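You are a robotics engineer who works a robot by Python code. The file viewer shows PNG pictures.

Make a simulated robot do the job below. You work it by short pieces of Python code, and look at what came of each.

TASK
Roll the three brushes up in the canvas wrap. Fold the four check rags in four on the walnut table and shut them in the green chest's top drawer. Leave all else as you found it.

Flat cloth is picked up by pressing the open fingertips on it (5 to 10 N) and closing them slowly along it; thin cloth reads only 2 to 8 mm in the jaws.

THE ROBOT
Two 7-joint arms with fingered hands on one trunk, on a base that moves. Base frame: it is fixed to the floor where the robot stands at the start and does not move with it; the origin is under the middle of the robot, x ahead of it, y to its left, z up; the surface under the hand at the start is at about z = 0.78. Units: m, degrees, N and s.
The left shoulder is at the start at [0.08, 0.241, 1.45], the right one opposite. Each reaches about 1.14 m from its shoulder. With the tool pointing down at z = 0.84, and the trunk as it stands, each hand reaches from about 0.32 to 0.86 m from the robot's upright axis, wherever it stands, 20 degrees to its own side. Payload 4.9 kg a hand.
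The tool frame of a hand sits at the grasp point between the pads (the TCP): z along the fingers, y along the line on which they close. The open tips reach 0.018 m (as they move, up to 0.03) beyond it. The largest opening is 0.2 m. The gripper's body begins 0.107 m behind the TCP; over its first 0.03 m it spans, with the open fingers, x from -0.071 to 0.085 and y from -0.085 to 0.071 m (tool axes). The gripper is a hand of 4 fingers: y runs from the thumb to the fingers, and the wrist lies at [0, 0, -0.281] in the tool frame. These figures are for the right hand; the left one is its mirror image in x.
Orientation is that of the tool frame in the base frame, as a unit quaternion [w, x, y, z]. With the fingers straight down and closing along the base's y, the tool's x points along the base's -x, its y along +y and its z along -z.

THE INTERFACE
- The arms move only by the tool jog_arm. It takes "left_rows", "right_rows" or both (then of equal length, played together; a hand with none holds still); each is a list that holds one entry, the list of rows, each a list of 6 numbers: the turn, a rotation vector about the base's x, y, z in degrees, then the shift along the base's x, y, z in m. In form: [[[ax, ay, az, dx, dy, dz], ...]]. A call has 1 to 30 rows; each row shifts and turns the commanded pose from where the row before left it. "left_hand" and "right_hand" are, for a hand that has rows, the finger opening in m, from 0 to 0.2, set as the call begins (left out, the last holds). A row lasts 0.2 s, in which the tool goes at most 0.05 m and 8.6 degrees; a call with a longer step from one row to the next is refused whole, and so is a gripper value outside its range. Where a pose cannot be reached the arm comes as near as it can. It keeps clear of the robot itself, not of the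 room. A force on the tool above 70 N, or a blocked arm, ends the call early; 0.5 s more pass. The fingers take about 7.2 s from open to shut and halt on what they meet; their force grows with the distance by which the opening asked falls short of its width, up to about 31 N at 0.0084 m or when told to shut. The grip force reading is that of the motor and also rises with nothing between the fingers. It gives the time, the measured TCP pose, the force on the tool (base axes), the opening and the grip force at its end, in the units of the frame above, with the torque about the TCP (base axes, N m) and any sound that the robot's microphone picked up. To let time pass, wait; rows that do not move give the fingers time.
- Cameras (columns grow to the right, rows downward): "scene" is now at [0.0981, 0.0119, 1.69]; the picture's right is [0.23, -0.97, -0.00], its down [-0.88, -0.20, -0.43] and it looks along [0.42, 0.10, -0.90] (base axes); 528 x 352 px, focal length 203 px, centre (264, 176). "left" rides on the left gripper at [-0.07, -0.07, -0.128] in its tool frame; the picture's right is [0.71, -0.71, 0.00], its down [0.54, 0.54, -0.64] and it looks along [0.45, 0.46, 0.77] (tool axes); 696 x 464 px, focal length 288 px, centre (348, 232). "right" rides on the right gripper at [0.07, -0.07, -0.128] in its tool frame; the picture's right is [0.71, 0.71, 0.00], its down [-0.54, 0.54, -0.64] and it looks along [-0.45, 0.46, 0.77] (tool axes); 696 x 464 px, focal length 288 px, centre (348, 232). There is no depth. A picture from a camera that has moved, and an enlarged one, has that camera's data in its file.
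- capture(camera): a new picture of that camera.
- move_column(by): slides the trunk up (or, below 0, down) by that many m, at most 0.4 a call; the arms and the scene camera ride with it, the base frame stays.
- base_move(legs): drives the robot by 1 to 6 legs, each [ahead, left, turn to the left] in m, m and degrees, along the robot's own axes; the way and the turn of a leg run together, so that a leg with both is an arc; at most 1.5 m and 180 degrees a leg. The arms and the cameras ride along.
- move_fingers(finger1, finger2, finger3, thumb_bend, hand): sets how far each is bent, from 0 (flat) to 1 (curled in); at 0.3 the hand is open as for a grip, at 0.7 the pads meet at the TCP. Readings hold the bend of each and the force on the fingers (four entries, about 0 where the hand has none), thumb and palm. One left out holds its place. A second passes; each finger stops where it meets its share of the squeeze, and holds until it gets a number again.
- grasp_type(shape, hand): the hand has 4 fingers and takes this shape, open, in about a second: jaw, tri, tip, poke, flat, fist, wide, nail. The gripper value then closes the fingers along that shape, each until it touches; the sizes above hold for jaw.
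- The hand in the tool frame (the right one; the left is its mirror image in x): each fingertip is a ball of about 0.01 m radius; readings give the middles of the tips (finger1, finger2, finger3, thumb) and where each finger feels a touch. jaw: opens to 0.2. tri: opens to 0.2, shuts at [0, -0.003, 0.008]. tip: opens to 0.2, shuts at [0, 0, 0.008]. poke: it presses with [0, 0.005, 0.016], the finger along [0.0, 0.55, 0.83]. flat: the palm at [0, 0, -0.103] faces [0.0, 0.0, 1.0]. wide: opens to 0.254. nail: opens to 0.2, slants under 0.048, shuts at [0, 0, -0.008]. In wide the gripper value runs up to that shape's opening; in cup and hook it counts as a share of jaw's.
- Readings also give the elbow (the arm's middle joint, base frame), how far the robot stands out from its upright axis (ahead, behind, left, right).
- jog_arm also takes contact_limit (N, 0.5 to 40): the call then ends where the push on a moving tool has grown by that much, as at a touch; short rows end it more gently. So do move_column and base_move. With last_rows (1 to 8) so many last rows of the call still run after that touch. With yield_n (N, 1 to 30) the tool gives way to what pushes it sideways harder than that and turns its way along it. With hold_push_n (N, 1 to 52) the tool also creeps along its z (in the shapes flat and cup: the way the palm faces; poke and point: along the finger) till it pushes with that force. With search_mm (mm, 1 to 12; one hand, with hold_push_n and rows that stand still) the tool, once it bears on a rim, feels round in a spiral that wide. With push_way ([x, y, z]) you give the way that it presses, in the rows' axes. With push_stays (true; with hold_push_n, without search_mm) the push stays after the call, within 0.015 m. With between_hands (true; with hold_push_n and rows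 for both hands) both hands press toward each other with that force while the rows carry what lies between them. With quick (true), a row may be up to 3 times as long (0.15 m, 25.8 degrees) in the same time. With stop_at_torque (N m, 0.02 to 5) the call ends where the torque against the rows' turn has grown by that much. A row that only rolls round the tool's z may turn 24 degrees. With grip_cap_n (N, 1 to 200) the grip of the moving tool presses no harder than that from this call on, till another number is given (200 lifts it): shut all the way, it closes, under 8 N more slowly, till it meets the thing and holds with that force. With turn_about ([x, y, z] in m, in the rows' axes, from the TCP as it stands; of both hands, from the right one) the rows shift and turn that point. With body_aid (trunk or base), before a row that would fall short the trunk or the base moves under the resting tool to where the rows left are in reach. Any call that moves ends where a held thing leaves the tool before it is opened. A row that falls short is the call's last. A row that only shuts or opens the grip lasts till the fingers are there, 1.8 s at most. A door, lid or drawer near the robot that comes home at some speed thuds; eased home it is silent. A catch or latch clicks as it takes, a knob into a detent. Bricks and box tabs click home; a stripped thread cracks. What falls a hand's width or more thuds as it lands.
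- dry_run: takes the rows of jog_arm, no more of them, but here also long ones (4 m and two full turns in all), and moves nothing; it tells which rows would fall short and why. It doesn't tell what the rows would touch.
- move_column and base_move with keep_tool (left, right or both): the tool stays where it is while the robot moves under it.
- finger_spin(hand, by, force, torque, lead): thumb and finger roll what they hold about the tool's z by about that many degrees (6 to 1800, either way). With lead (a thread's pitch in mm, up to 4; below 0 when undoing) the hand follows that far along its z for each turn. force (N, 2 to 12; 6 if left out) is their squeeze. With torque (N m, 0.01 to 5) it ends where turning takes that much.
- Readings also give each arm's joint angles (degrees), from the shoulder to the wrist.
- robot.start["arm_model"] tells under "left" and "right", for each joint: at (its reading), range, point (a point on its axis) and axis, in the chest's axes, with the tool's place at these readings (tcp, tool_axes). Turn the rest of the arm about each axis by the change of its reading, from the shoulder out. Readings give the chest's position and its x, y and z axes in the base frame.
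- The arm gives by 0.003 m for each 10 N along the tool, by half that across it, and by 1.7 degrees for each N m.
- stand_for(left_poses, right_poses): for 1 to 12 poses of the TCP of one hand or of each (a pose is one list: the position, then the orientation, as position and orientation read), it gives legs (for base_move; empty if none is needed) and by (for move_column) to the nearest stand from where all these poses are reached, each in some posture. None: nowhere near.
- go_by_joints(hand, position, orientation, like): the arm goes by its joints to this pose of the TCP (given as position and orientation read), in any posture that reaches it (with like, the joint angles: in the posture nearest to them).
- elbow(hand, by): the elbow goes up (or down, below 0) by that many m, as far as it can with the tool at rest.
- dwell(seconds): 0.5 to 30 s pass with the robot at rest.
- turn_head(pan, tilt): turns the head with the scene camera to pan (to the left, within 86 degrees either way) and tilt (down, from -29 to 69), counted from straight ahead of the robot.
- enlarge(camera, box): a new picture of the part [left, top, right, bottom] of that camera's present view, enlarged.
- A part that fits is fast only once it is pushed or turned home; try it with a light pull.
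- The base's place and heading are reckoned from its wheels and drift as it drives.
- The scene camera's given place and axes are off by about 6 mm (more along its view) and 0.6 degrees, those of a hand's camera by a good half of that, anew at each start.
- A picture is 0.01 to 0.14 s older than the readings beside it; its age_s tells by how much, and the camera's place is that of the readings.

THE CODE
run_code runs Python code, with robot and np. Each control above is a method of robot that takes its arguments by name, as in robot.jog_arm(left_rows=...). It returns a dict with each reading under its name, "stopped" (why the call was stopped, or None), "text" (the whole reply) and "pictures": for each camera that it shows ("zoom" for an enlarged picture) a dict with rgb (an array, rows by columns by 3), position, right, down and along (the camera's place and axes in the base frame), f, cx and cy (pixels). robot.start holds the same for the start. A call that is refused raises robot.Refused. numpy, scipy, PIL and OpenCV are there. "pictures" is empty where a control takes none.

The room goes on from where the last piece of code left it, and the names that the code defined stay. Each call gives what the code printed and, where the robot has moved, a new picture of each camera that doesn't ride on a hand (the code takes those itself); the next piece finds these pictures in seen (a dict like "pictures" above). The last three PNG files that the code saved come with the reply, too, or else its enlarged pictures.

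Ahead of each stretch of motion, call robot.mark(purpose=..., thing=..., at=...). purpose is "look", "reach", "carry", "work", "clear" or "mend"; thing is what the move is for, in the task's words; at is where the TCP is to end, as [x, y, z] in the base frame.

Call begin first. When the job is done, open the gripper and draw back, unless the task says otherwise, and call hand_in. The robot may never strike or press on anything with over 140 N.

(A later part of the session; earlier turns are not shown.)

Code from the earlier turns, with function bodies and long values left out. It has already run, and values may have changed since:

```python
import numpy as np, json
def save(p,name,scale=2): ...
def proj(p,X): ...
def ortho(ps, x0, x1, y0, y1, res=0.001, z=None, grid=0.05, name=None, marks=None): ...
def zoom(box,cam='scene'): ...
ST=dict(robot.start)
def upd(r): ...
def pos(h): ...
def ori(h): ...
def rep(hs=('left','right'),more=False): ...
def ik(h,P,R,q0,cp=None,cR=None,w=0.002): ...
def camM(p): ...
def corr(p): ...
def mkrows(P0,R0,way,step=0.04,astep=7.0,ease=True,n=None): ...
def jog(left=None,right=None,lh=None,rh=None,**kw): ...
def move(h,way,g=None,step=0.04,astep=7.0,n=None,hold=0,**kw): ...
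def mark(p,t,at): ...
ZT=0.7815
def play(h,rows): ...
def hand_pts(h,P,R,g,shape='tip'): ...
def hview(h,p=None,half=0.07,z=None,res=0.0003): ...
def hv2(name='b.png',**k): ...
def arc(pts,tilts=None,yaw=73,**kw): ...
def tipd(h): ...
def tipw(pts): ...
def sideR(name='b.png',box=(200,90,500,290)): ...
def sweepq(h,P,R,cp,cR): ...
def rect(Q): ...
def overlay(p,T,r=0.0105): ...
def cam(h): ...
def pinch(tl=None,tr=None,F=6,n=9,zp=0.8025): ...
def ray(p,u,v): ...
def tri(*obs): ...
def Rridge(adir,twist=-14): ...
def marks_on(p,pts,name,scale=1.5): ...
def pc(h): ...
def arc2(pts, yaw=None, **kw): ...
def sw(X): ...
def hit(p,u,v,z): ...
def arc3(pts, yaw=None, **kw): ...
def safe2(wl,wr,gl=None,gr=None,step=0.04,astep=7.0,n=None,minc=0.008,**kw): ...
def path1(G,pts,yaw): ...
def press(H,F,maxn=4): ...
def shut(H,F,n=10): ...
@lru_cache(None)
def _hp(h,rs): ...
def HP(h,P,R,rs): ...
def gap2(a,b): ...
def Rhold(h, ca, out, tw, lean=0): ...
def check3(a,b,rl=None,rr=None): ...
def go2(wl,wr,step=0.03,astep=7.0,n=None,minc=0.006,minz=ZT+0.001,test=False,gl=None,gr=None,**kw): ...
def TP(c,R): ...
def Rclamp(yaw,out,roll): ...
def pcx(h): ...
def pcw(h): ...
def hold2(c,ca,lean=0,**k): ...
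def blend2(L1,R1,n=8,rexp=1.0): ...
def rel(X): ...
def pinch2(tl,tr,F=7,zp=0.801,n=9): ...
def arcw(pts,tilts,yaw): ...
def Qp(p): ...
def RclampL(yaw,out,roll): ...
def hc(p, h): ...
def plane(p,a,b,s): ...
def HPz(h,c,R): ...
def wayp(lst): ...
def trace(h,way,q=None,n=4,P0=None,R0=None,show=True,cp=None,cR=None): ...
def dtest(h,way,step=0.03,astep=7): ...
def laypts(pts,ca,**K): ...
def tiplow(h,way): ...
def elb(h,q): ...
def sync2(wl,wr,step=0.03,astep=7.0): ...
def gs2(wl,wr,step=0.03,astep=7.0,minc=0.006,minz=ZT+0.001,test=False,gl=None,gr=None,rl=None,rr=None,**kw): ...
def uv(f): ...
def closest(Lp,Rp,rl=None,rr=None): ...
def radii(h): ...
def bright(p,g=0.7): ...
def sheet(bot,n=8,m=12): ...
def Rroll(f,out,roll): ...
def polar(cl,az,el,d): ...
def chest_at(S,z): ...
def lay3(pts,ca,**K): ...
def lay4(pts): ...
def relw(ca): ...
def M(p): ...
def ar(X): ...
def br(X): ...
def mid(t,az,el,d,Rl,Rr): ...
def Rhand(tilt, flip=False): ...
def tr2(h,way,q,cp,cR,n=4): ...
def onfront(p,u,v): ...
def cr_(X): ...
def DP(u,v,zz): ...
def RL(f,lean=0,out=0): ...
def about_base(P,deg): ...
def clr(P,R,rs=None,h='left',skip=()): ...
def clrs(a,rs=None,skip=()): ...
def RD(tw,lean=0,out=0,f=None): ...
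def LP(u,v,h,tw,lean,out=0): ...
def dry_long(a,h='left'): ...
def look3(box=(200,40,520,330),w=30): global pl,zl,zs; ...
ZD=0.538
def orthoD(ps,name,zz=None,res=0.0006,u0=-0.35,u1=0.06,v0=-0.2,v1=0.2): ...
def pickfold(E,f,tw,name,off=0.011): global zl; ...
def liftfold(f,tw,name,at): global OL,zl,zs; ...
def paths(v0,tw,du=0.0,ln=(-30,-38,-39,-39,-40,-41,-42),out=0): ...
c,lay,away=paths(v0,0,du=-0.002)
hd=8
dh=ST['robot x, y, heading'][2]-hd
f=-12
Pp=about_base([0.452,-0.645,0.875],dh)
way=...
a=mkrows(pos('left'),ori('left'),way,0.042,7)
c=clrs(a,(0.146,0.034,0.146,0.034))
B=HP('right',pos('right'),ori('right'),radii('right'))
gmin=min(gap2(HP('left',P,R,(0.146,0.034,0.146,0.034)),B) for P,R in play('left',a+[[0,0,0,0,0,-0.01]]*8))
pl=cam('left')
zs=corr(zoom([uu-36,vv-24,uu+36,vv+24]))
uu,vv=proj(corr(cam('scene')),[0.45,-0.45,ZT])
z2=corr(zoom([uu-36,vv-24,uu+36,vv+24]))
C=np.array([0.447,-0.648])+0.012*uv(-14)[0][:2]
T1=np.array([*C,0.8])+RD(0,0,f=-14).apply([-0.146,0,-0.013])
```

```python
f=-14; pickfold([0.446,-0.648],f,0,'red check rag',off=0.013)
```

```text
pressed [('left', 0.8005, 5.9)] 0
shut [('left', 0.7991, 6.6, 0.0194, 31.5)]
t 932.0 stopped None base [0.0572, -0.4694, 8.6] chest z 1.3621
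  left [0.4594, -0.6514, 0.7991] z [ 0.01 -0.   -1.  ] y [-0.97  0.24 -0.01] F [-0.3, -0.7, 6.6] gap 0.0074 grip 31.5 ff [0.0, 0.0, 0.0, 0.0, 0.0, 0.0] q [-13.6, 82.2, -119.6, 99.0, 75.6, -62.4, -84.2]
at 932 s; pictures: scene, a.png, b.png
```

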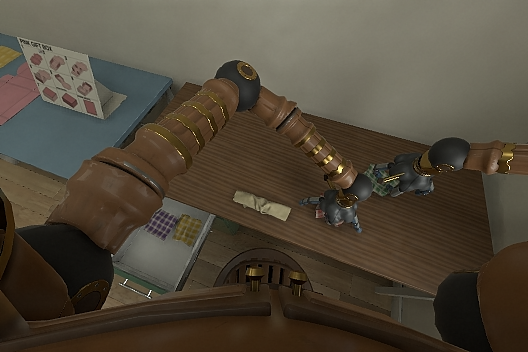

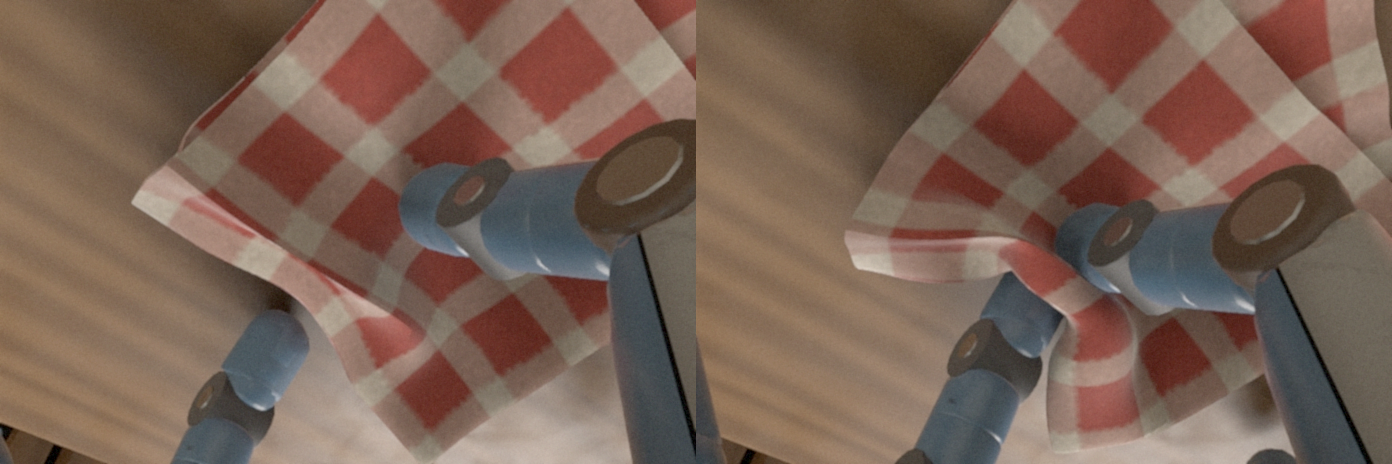

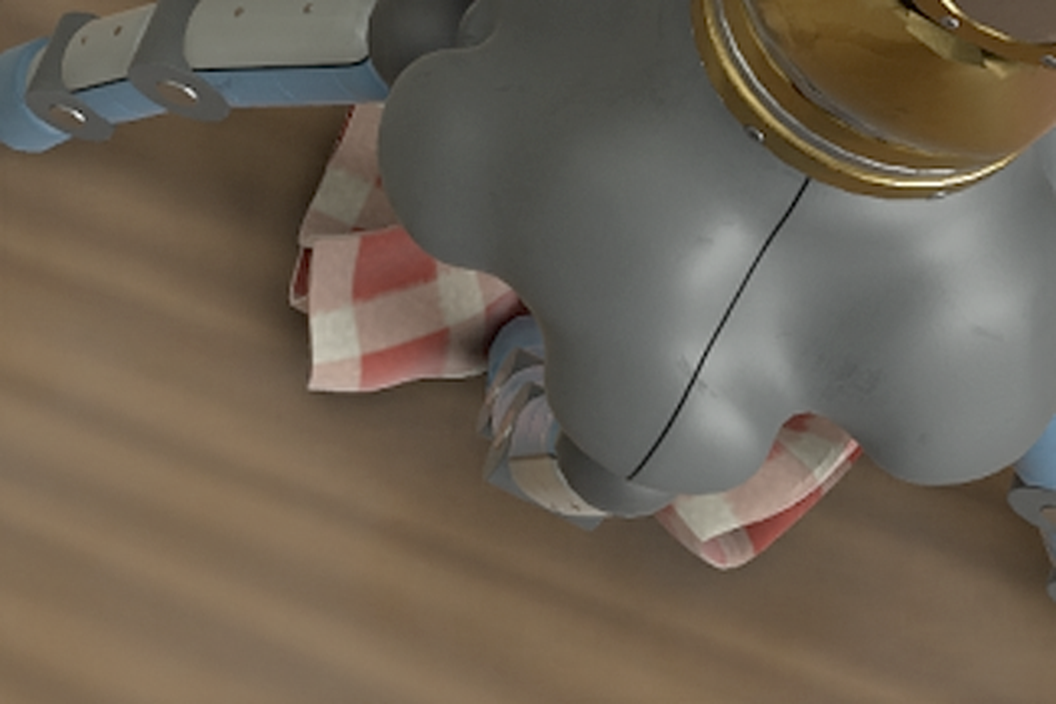

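```python
B=HP('right',pos('right'),ori('right'),radii('right')); uf,vf=uv(f)
g=[round(gap2(HP('left',pos('left')+0.03*uf*k+[0,0,0.16*k],ori('left'),(0.146,0.01,0.146,0.01)),B),3) for k in (0,0.3,0.6,1)]; print(g)
if min(g)>0.012: liftfold(f,0,'red check rag',DP(-0.19,-0.08,0.585))
```

```text
[np.float64(0.052), np.float64(0.039), np.float64(0.021), np.float64(0.032)]
t 935.9 stopped None base [0.0572, -0.4694, 8.6] chest z 1.3618
  left [0.4883, -0.6582, 0.9566] z [-0.01 -0.   -1.  ] y [-0.97  0.24  0.01] F [0.5, -2.4, 0.4] gap 0.1252 grip 0.1 ff [0.0, 0.0, 0.1, 0.1, 0.0, 0.0] q [-9.8, 93.6, -109.0, 104.4, 89.0, -70.4, -88.9]
0.0207
at 936 s; pictures: scene, a.png, b.png
```

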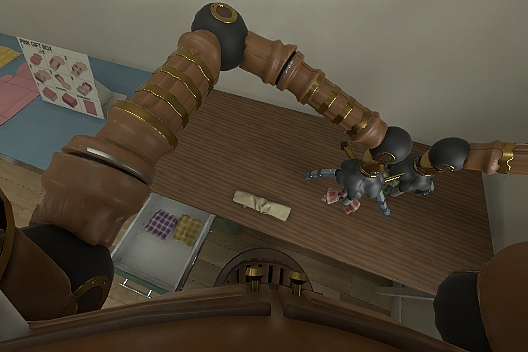

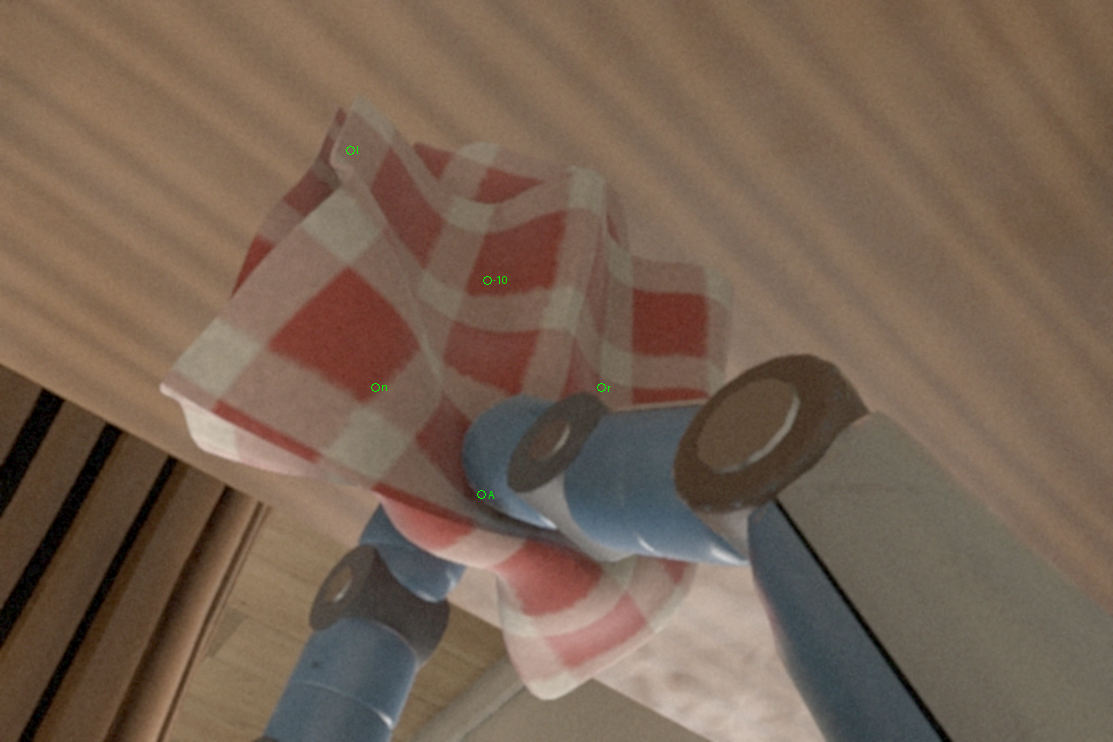

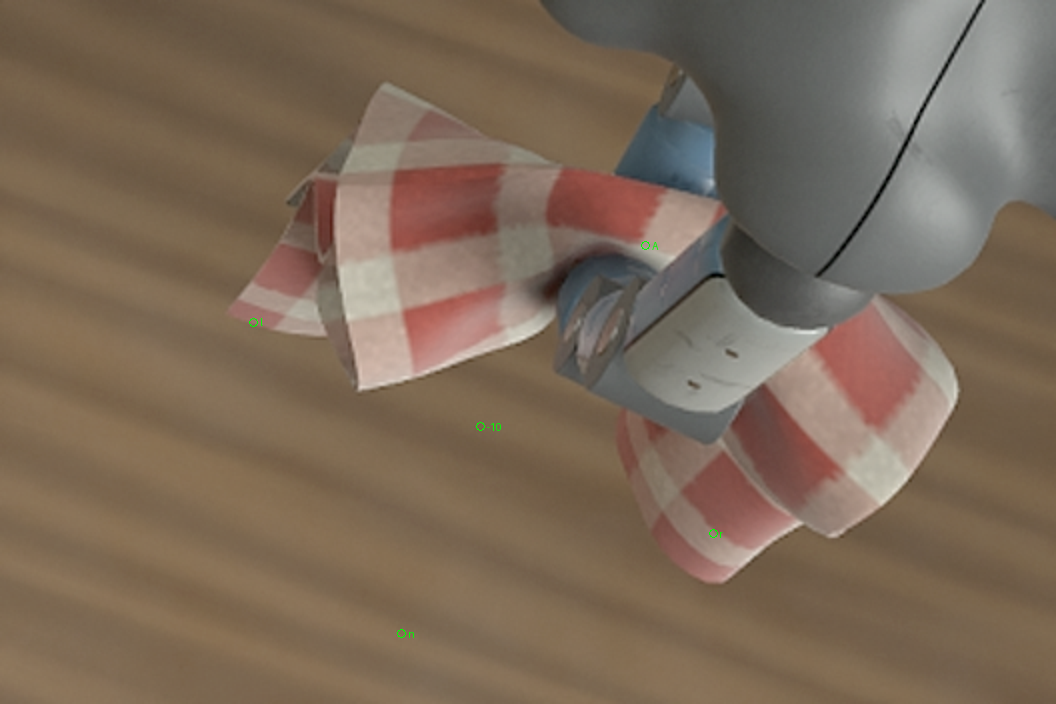

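```python
def pathsF(v0,tw,du=0.0,out=0):
    c=[LP(-0.25+du,v0,0.25,tw,8,out),LP(-0.262+du,v0,0.17,tw,17,out)]
    l=[LP(-0.28+du,v0,0.136,tw,22,out),LP(-0.274+du,v0,0.111,tw,24,out),LP(-0.25+du,v0,0.086,tw,26,out),LP(-0.221+du,v0,0.062,tw,27,out),LP(-0.192+du,v0,0.044,tw,28,out)]
    aw=[LP(-0.173+du,v0,0.051,tw,27,out),LP(-0.158+du,v0,0.072,tw,23,out),LP(-0.165+du,v0,0.135,tw,10,out)]
    return c,l,aw
for v0 in (-0.078,0.078):
  c,lay,away=pathsF(v0,0)
  print(v0,[clr(P,R,(0.146,0.02,0.146,0.02)) for P,R in c+lay+away])
  for tw in (0,180):
    c,lay,away=pathsF(v0,tw)
    if tw: print([clr(P,R,(0.146,0.02,0.146,0.02)) for P,R in c+lay+away])
    for hd in (25,38,50):
        cp,cR=chest_at((0.056,-0.471,hd),1.363)
        q=ik('left',*LP(-0.1,v0,0.40,tw,0),np.array([50,90,-115,115,75,-60,-160+tw]),cp,cR)[0]
        o,w=tr2('left',c+lay+away,q,cp,cR); print(v0,tw,hd,w,o[2],o[6])
```

```text
-0.078 [(0.158, 'front'), (0.085, 'front'), (0.049, 'front'), (0.041, 'front'), (0.043, 'rwall'), (0.027, 'rwall'), (0.014, 'rwall'), (0.009, 'table'), (0.02, 'table'), (0.045, 'table')]
-0.078 0 25 0.0 [  78.9   71.5 -146.5  118.8   51.2  -75.9 -150.2] [  64.4   57.9 -138.7   95.2   57.6  -79.  -155.4]
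-0.078 0 38 0.0 [  53.1   75.6 -145.2  114.1   60.3  -68.9 -146.7] [  38.4   62.9 -138.7   88.7   69.   -71.8 -154.8]
-0.078 0 50 0.0 [  37.8   75.2 -140.7  108.5   65.3  -69.7 -151.2] [  22.1   62.7 -134.7   81.3   73.1  -72.3 -160.1]
[(0.155, 'front'), (0.082, 'front'), (0.046, 'front'), (0.034, 'front'), (0.044, 'front'), (0.03, 'rwall'), (0.018, 'rwall'), (0.02, 'table'), (0.031, 'table'), (0.072, 'table')]
-0.078 180 25 0.0 [  81.8   71.3 -146.5  119.9   50.   -77.2   28.3] [  67.1   57.7 -138.8   96.8   56.   -80.5   24. ]
-0.078 180 38 0.0 [  54.5   76.1 -145.7  115.3   59.5  -69.1   33.2] [  39.9   63.4 -139.2   90.5   68.2  -72.1   25.7]
-0.078 180 50 0.0 [  39.4   75.6 -141.   109.8   64.5  -70.1   28.8] [  23.8   63.1 -135.    83.3   72.1  -72.9   20.5]
0.078 [(0.158, 'front'), (0.085, 'front'), (0.049, 'front'), (0.041, 'front'), (0.043, 'lwall'), (0.027, 'lwall'), (0.014, 'lwall'), (0.009, 'table'), (0.02, 'table'), (0.045, 'table')]
0.078 0 25 0.0 [  74.9   80.7 -144.2  103.8   65.8  -63.7 -167.6] [  58.5   67.5 -140.9   80.1   72.9  -66.9 -171.5]
0.078 0 38 0.004 [  57.7   78.5 -139.4   98.4   69.5  -66.5 -170.2] [  33.    71.6 -146.5   73.8   86.1  -59.4 -171.5]
0.078 0 50 0.013 [  33.2   83.7 -145.4   91.6   82.4  -57.  -171.5] [  16.    72.  -146.5   68.9   89.4  -58.5 -171.5]
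[(0.155, 'front'), (0.082, 'front'), (0.046, 'front'), (0.034, 'front'), (0.044, 'front'), (0.03, 'lwall'), (0.018, 'lwall'), (0.02, 'table'), (0.031, 'table'), (0.072, 'table')]
0.078 180 25 0.0 [  76.    81.3 -144.6  104.8   65.3  -63.5   12.2] [  60.7   67.6 -140.5   81.7   71.3  -68.     8.5]
0.078 180 38 0.0 [  58.8   79.1 -139.8   99.6   69.1  -66.4    9.7] [  42.3   65.8 -135.6   74.    74.5  -70.1    4.4]
0.078 180 50 0.0 [  43.1   77.2 -135.5   92.9   72.4  -68.7    5.6] [  25.    63.9 -131.    64.2   77.4  -71.7   -1.5]
at 936 s; pictures: none, as the robot has not moved
```

```python
def pathsF(v0,tw,du=0.0,out=0):
    c=[LP(-0.245+du,v0,0.25,tw,8,out),LP(-0.258+du,v0,0.17,tw,16,out)]
    l=[LP(-0.278+du,v0,0.136,tw,21,out),LP(-0.273+du,v0,0.111,tw,23,out),LP(-0.25+du,v0,0.086,tw,25,out),LP(-0.221+du,v0,0.062,tw,26,out),LP(-0.192+du,v0,0.044,tw,26,out)]
    aw=[LP(-0.174+du,v0,0.051,tw,24,out),LP(-0.16+du,v0,0.072,tw,20,out),LP(-0.167+du,v0,0.135,tw,8,out)]
    return c,l,aw
mark('carry','red check rag',DP(-0.19,-0.078,0.585))
upd(robot.base_move(legs=[[0,0,float(30-ST['robot x, y, heading'][2])]])); rep('left'); print(tipd('left'),radii('left'))
uu,vv=proj(corr(cam('scene')),DP(-0.15,0.0,ZD)); zs=corr(zoom([uu-66,vv-44,uu+66,vv+44])); orthoD(bright(zs,0.7),'b.png',zz=0.61,u0=-0.42,v0=-0.24,v1=0.24,res=0.0007)
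v0=-0.076; OL=pcx('left'); c,lay,away=pathsF(v0,0)
carry=[LP(0.02,-0.33,0.42,0,0),LP(-0.14,-0.17,0.39,0,2)]+c
a=mkrows(pos('left'),ori('left'),carry+lay+away,0.03,7); print(len(a),clrs(a),dry_long(a))
```

```text
t 937.9 stopped None base [0.0627, -0.4696, 29.6] chest z 1.3618
  left [0.5272, -0.4897, 0.9565] z [-0.01 -0.01 -1.  ] y [-0.99 -0.13  0.01] F [1.9, -1.8, 0.4] gap 0.1252 grip 0.0 ff [0.0, 0.0, 0.0, 0.0, 0.0, 0.0] q [-9.7, 93.6, -109.0, 104.5, 88.9, -70.4, -88.9]
0.0199 (0.146, 0.016, 0.146, 0.003)
37 [(0.157, 'table'), (0.158, 'table'), (0.159, 'table'), (0.16, 'table'), (0.161, 'table'), (0.162, 'table'), (0.163, 'table'), (0.164, 'table'), (0.165, 'table'), (0.163, 'table'), (0.159, 'table'), (0.156, 'table'), (0.157, 'table'), (0.159, 'table'), (0.165, 'table'), (0.172, 'table'), (0.182, 'table'), (0.179, 'table'), (0.175, 'table'), (0.174, 'table'), (0.175, 'table'), (0.175, 'table'), (0.179, 'table'), (0.158, 'front'), (0.131, 'front'), (0.105, 'front'), (0.08, 'front'), (0.053, 'front'), (0.044, 'front'), (0.042, 'rwall'), (0.03, 'rwall'), (0.019, 'rwall'), (0.018, 'rwall'), (0.033, 'table'), (0.033, 'table'), (0.044, 'table'), (0.051, 'table')] left hand would fall short: row 8, 9, 10 (row 8: joint 4 at its end (1 is at the shoulder); short by 0.058 m and 0.0 degrees; another posture of the arm reaches the last pose; with body_aid the robot looks for a place from which the rows are in reach)
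at 938 s; pictures: scene, b.png
```

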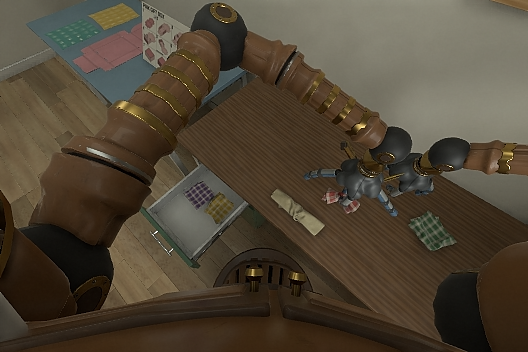

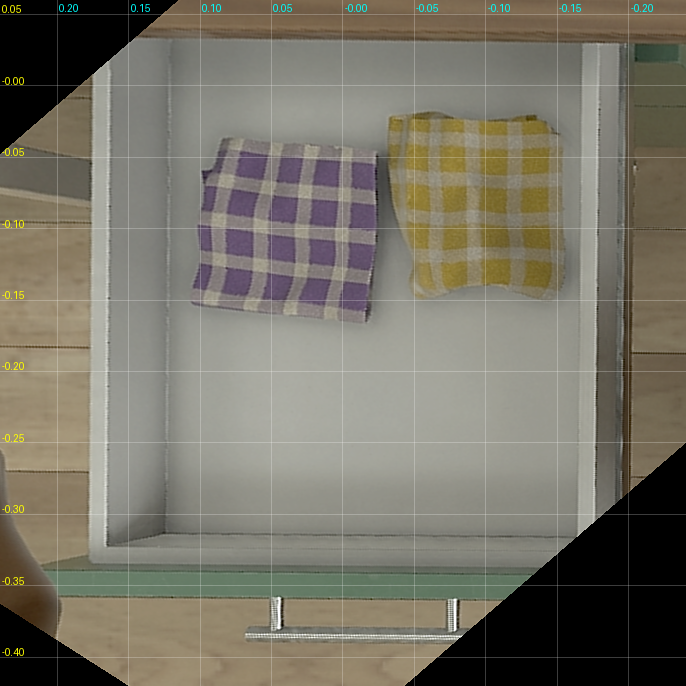

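```python
carry=[LP(0.09,-0.33,0.425,0,0),LP(-0.005,-0.15,0.415,0,0),LP(-0.125,-0.075,0.365,0,3)]+c
a=mkrows(pos('left'),ori('left'),carry+lay+away,0.03,7); t=dry_long(a); print(len(a),min(clrs(a)),t)
if t.startswith('every'):
    move('left',carry,step=0.032,astep=7); print(tipd('left'),cr_(pcw('left')))
    zl0=hc(zoom((180,20,540,330),'left'),'left'); save(bright(zl0,0.7),'c.png',1.3)
    if tipd('left')>0.016: move('left',lay,step=0.018,astep=6)
rep('left'); print(tipd('left'),cr_(pcw('left')))
pl=cam('left'); zl=hc(zoom((180,60,560,400),'left'),'left'); uu,vv=proj(corr(cam('scene')),DP(-0.23,v0,ZD+0.02)); zs=corr(zoom([uu-33,vv-22,uu+33,vv+22]))
save(bright(zl,0.7),'a.png',1.5); save(bright(zs,0.7),'b.png',2)
```

```text
39 (0.018, 'rwall') every row is in reach
0.0199 [-0.258 -0.076  0.708]
t 951.7 stopped None base [0.0627, -0.4697, 29.6] chest z 1.3619
  left [0.2001, -0.0078, 0.5856] z [-0.44  0.05 -0.9 ] y [-0.89  0.09  0.44] F [0.1, -1.5, 0.5] gap 0.1249 grip 0.1 ff [0.0, 0.0, 0.0, 0.0, 0.0, 0.0] q [54.5, 61.6, -140.3, 95.2, 61.3, -73.4, -152.2]
0.0199 [-0.192 -0.076  0.582]
at 952 s; pictures: scene, c.png, a.png, b.png
```

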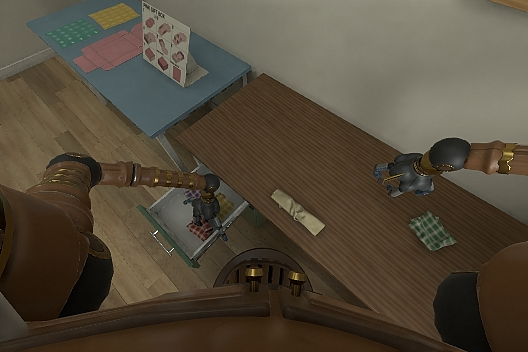

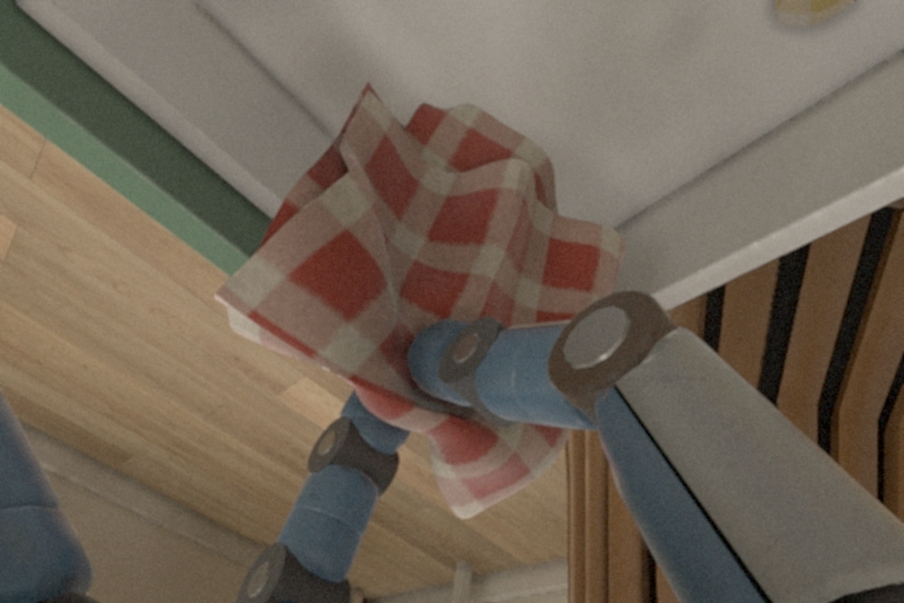

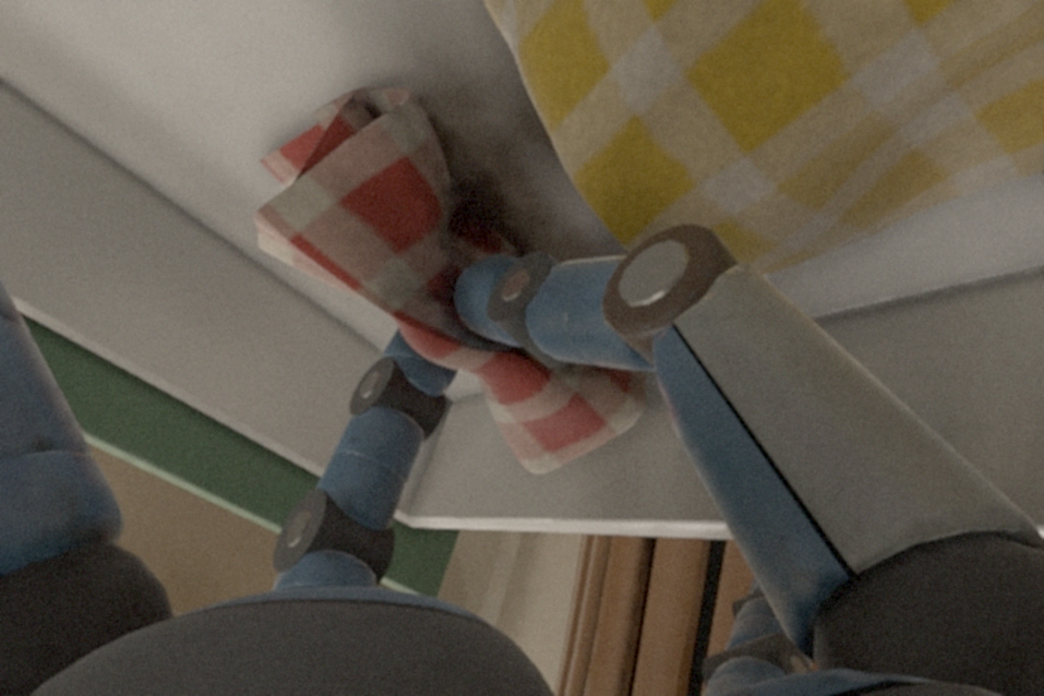

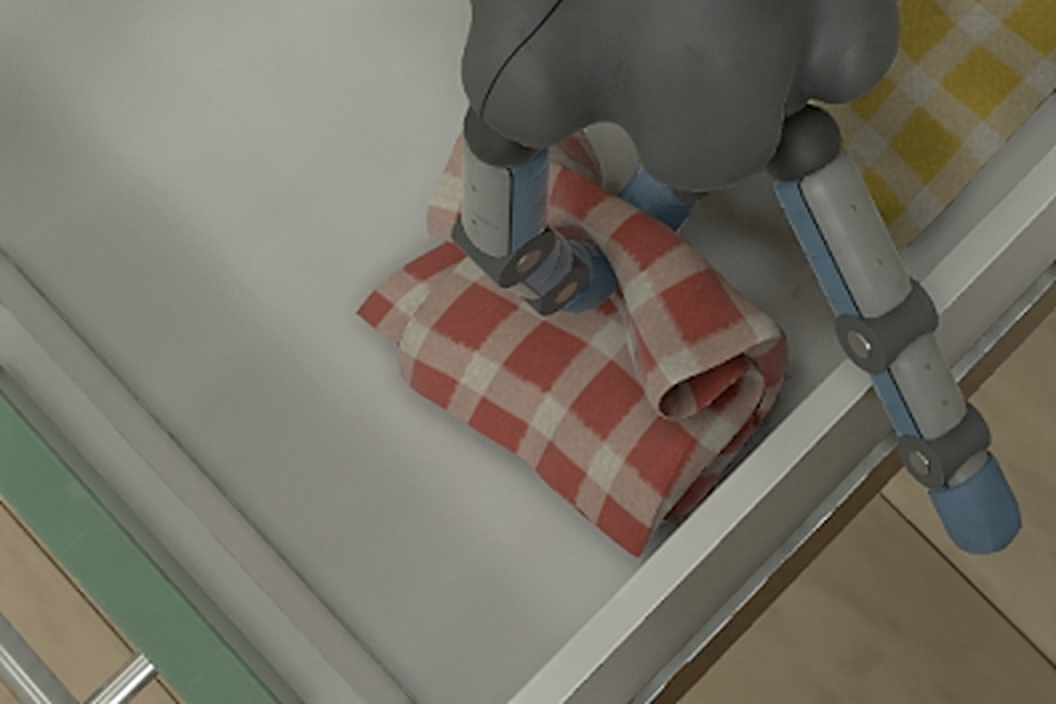

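```python
way=[LP(-0.232,v0+0.003,0.052,0,31,3),LP(-0.232,v0+0.004,0.045,0,36,5),LP(-0.222,v0+0.004,0.034,0,37,6)]
a=mkrows(pos('left'),ori('left'),way,0.012,4); cc=clrs(a); t=dry_long(a); print(cc,t)
mark('carry','red check rag',way[-1][0])
if min(cc)[0]>0.006 and t.startswith('every'): jog(left=a)
rep('left'); print(tipd('left'),cr_(pcw('left')))
zl=hc(zoom((180,60,560,400),'left'),'left'); zs=corr(zoom([uu-33,vv-22,uu+33,vv+22]))
save(bright(zl,0.7),'a.png',1.5); save(bright(zs,0.7),'b.png',2)
```

```text
[(0.014, 'rwall'), (0.015, 'rwall'), (0.016, 'rwall'), (0.017, 'rwall'), (0.014, 'rwall'), (0.009, 'rwall'), (-0.0, 'table'), (-0.006, 'table')] every row is in reach
t 951.7 stopped None base [0.0627, -0.4697, 29.6] chest z 1.3619
  left [0.2001, -0.0078, 0.5856] z [-0.44  0.05 -0.9 ] y [-0.89  0.09  0.44] F [0.1, -1.5, 0.5] gap 0.1249 grip 0.1 ff [0.0, 0.0, 0.0, 0.0, 0.0, 0.0] q [54.5, 61.6, -140.3, 95.2, 61.3, -73.4, -152.2]
0.0199 [-0.192 -0.076  0.582]
at 952 s; pictures: scene, a.png, b.png
```

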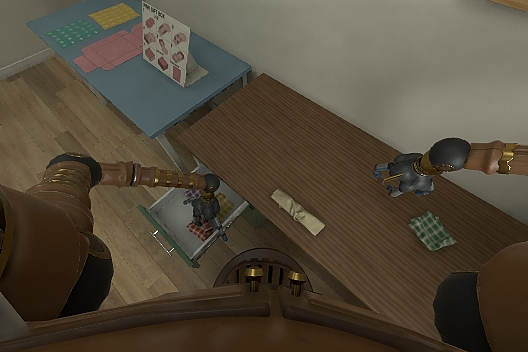

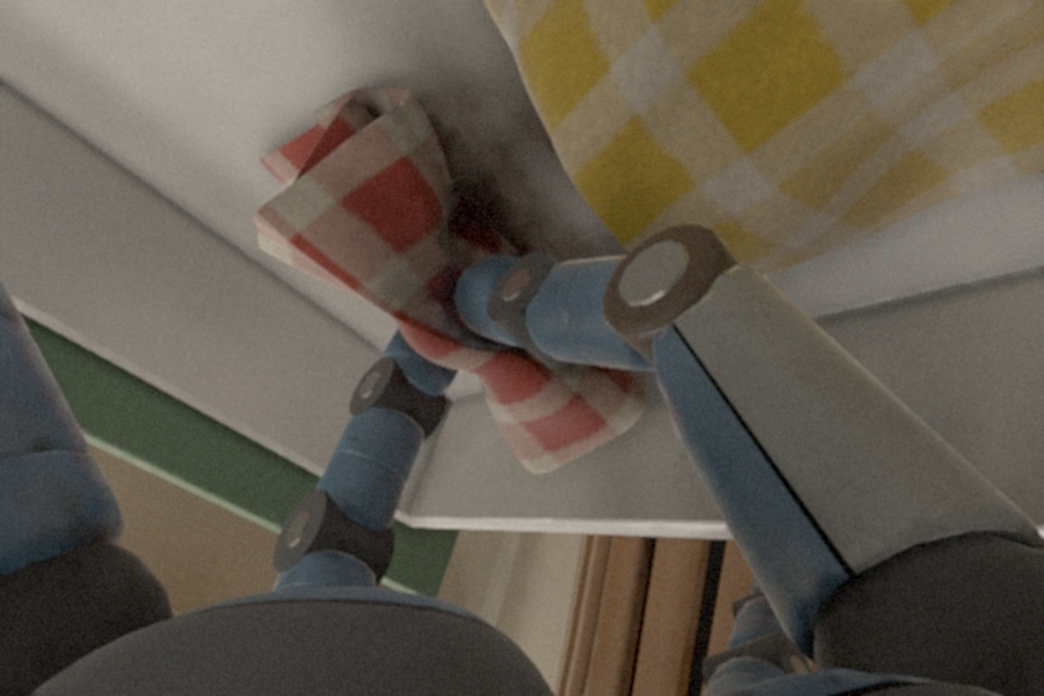

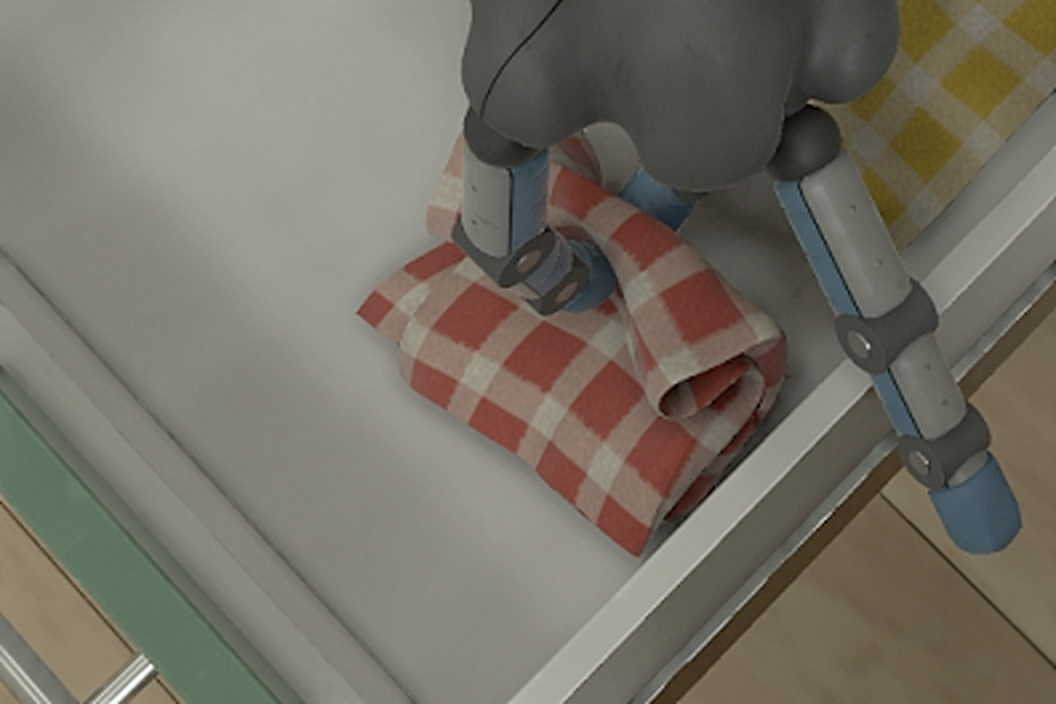

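```python
way=[LP(-0.238,v0+0.003,0.052,0,30,3),LP(-0.232,v0+0.004,0.04,0,32,5)]
a=mkrows(pos('left'),ori('left'),way,0.012,4); cc=clrs(a); t=dry_long(a); print(cc,t)
mark('carry','red check rag',way[-1][0])
if min(cc)[0]>0.006 and t.startswith('every'): jog(left=a)
rep('left'); print(tipd('left'),cr_(pcw('left')))
zl=hc(zoom((180,60,560,400),'left'),'left'); zs=corr(zoom([uu-33,vv-22,uu+33,vv+22]))
save(bright(zl,0.7),'a.png',1.5); save(bright(zs,0.7),'b.png',2)
```

```text
[(0.014, 'rwall'), (0.014, 'rwall'), (0.015, 'rwall'), (0.016, 'rwall'), (0.017, 'rwall'), (0.016, 'rwall'), (0.011, 'rwall'), (0.009, 'rwall')] every row is in reach
t 953.5 stopped None base [0.0627, -0.4697, 29.6] chest z 1.3619
  left [0.1612, 0.0012, 0.5799] z [-0.53 -0.03 -0.85] y [-0.84  0.09  0.53] F [3.5, -2.7, 3.0] gap 0.1249 grip 0.0 ff [0.0, 0.0, 0.1, 0.1, 0.1, 0.1] q [56.2, 61.2, -141.4, 91.1, 68.2, -74.4, -158.6]
0.0199 [-0.232 -0.072  0.577]
at 954 s; pictures: scene, a.png, b.png
```

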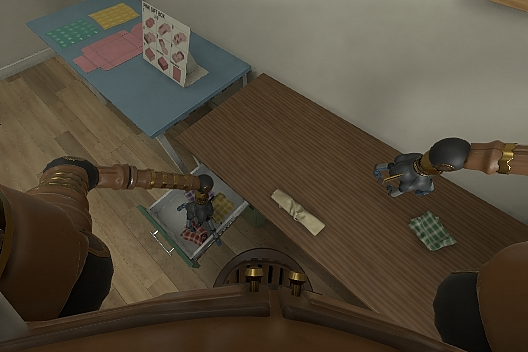

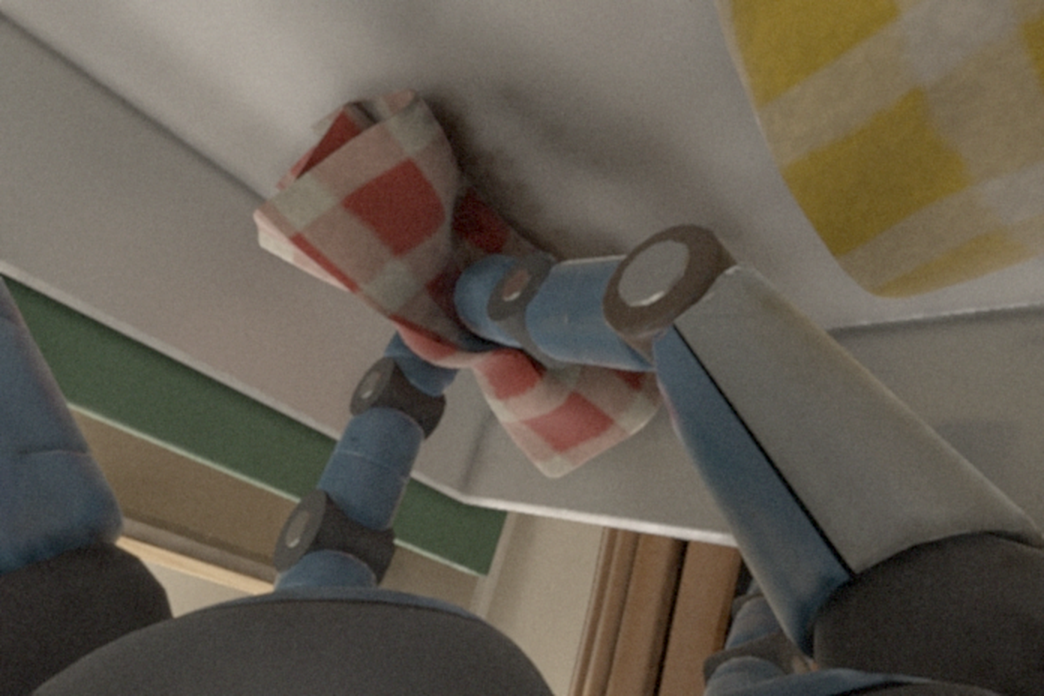

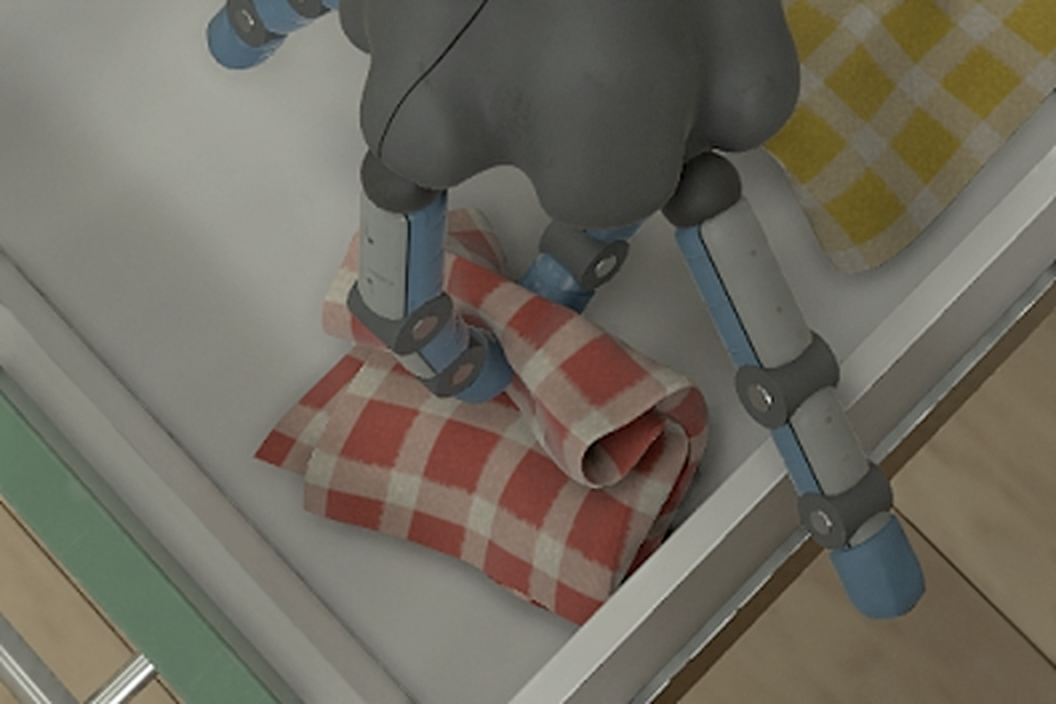

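```python
v1=v0+0.004
away=[LP(-0.212,v1,0.043,0,27,5),LP(-0.192,v1,0.047,0,20,4),LP(-0.172,v1,0.056,0,13,3),LP(-0.162,v1,0.085,0,8,1),LP(-0.168,v1,0.14,0,3,0)]
a=mkrows(pos('left'),ori('left'),away,0.014,4); cc=clrs(a,(0.146,0.025,0.146,0.035)); t=dry_long(a); print(cc,t)
mark('clear','red check rag',away[-1][0])
if min(cc)[0]>0.004 and t.startswith('every'):
    upd(robot.move_fingers(hand='left',finger2=0.66,thumb_bend=0.6)); print(radii('left'))
    zs=corr(zoom([uu-33,vv-22,uu+33,vv+22])); save(bright(zs,0.7),'c.png',1.5)
    jog(left=a)
rep('left')
zl=hc(zoom((180,60,560,400),'left'),'left'); zs=corr(zoom([uu-33,vv-22,uu+33,vv+22]))
save(bright(zl,0.7),'a.png',1.5); save(bright(zs,0.7),'b.png',2)
```

```text
[(0.005, 'floor'), (0.009, 'floor'), (0.013, 'floor'), (0.017, 'rwall'), (0.02, 'rwall'), (0.023, 'rwall'), (0.03, 'rwall'), (0.036, 'rwall'), (0.043, 'rwall'), (0.049, 'table'), (0.053, 'table'), (0.058, 'table'), (0.063, 'table'), (0.066, 'table')] every row is in reach
(0.146, 0.02, 0.146, 0.034)
t 958.1 stopped None base [0.0627, -0.4697, 29.6] chest z 1.3621
  left [0.2222, -0.0057, 0.6843] z [-0.05  0.01 -1.  ] y [-0.99  0.11  0.05] F [3.2, -1.5, 0.1] gap 0.1296 grip 0.1 ff [0.1, 0.0, 0.0, 0.0, 0.1, 0.0] q [71.4, 72.2, -141.1, 119.7, 45.2, -63.1, -147.0]
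at 958 s; pictures: scene, c.png, a.png, b.png
```

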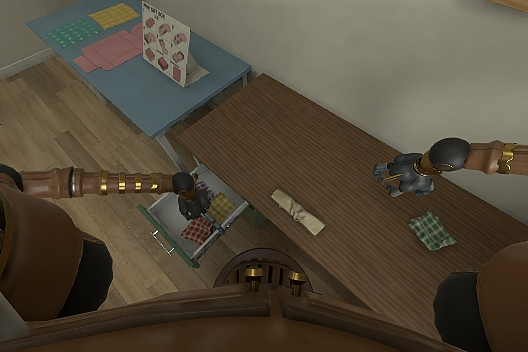

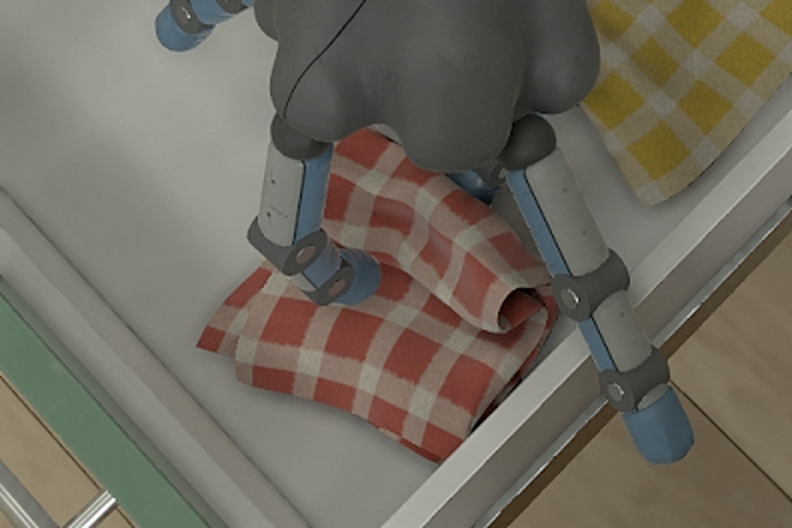

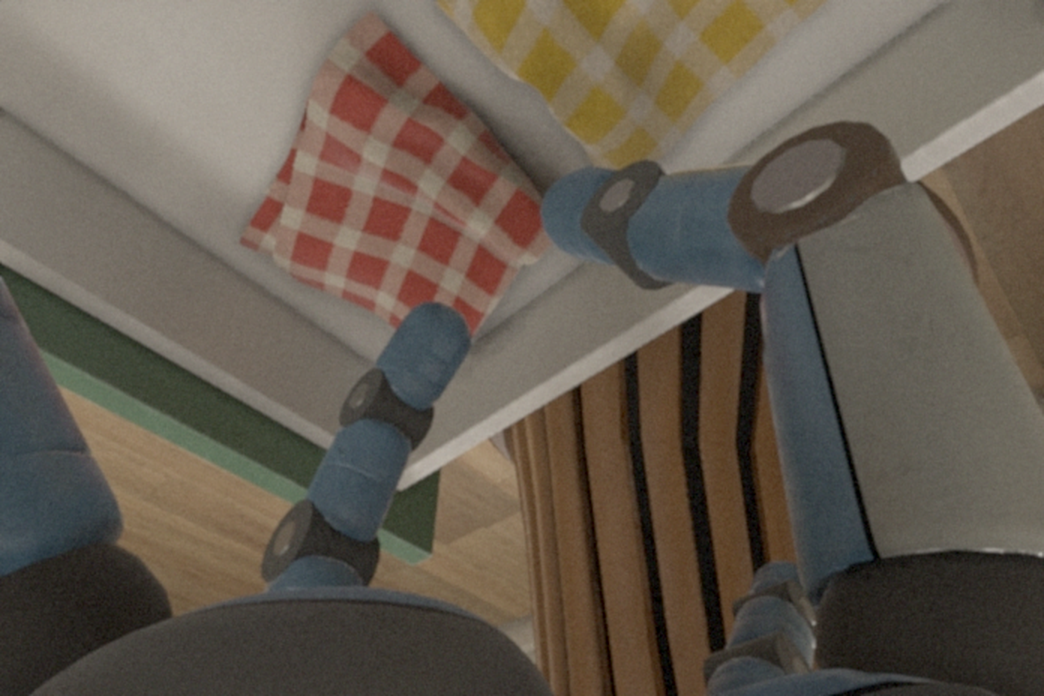

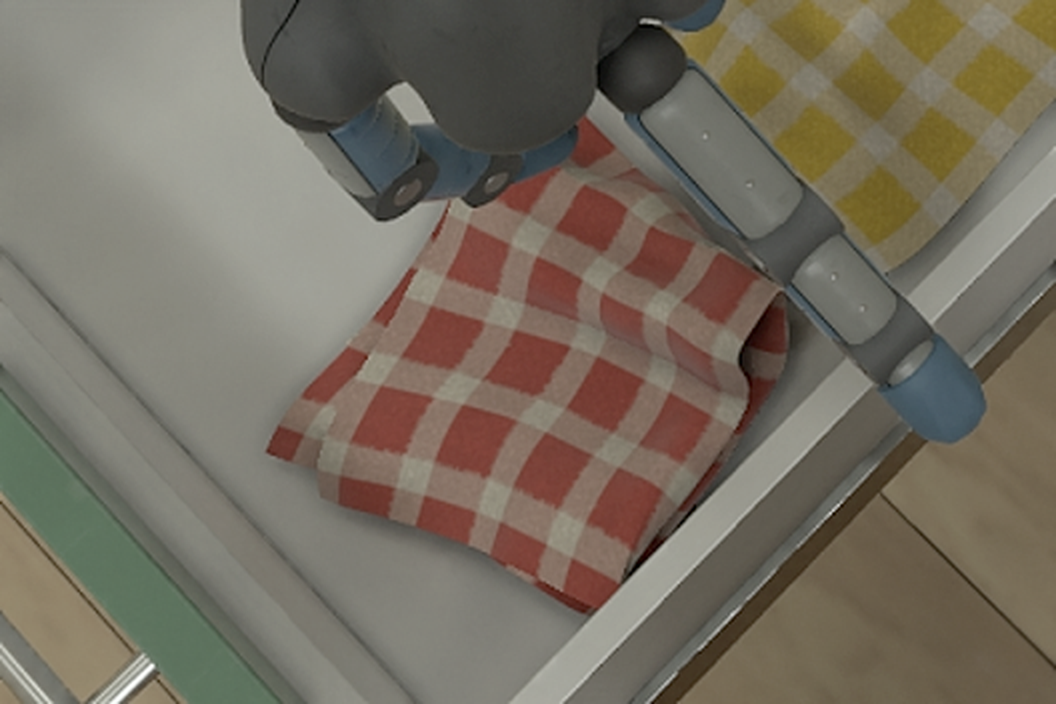

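```python
f=-27
for hd in (-10,-15,-20):
    dh=ST['robot x, y, heading'][2]-hd
    Pp=about_base([0.633,-0.818,0.875],dh)
    way=[(DP(-0.14,-0.075,0.83),RD(0,0)),(DP(-0.02,-0.10,0.895),RD(0,0,f=0)),(Pp+[-0.08,0.05,0.02],RD(0,0,f=f+dh-4)),(Pp,RD(0,0,f=f+dh))]
    a=mkrows(pos('left'),ori('left'),way,0.042,7); c=clrs(a,(0.146,0.034,0.146,0.034))
    B=HP('right',pos('right'),ori('right'),radii('right'))
    ext=[[0,0,0,0,0,-0.01]]*8+[[0,0,0,0,0,0.02]]*8
    gmin=min(gap2(HP('left',P,R,(0.146,0.034,0.146,0.034)),B) for P,R in play('left',a+ext))
    print(hd,Pp.round(3),len(a),min(c),round(gmin,3),dry_long(a+ext))
```

```text
-10 [ 0.724 -0.375  0.875] 21 (0.069, 'table') 0.046 every row is in reach
-15 [ 0.713 -0.317  0.875] 20 (0.069, 'table') 0.09 every row is in reach
-20 [ 0.698 -0.261  0.875] 19 (0.069, 'table') 0.139 every row is in reach
at 958 s; pictures: scene
```

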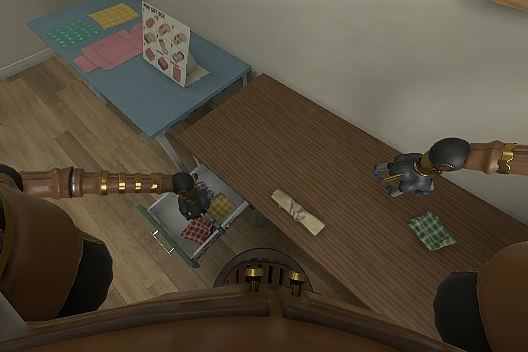

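```python
hd=-13; dh=ST['robot x, y, heading'][2]-hd
Pp=about_base([0.633,-0.818,0.88],dh)
way=[(DP(-0.14,-0.075,0.83),RD(0,0)),(DP(-0.02,-0.10,0.895),RD(0,0,f=0)),(Pp+[-0.08,0.05,0.015],RD(0,0,f=f+dh-4)),(Pp,RD(0,0,f=f+dh))]
a=mkrows(pos('left'),ori('left'),way,0.042,7)
mark('reach','green check rag',[0.64,-0.822,0.8])
if dry_long(a).startswith('every'):
    jog(left=a,lh=0.047)
    uu,vv=proj(corr(cam('scene')),DP(-0.15,0.0,ZD)); zs=corr(zoom([uu-66,vv-44,uu+66,vv+44])); orthoD(bright(zs,0.7),'c.png',res=0.0005)
    upd(robot.base_move(legs=[[0,0,-float(dh)]]))
rep()
pl=cam('left'); ortho([bright(pl,0.7)],0.55,0.81,-0.97,-0.71,res=0.0004,z=ZT+0.01,name='a.png'); save(bright(pl,0.7),'b.png',1.5)
```

```text
t 965.2 stopped None base [0.0592, -0.4715, -12.7] chest z 1.3619
  left [0.6346, -0.8192, 0.8799] z [ 0.  0. -1.] y [-0.89  0.46  0.  ] F [-1.6, -2.3, 0.3] gap 0.0462 grip 0.1 ff [0.1, 0.1, 0.0, 0.1, 0.1, 0.0] q [-3.0, 73.2, -93.2, 72.7, 74.6, -81.9, -117.4]
  right [0.4352, -1.0175, 0.9196] z [ 0.21 -0.15 -0.97] y [ 0.78 -0.58  0.26] F [-0.4, 0.4, 0.8] gap 0.0406 grip 0.0 ff [0.0, 0.0, 0.0, 0.0, 0.0, 0.1] q [78.3, 104.6, -127.4, 133.6, 55.0, -52.0, 91.3]
at 965 s; pictures: scene, c.png, a.png, b.png
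```

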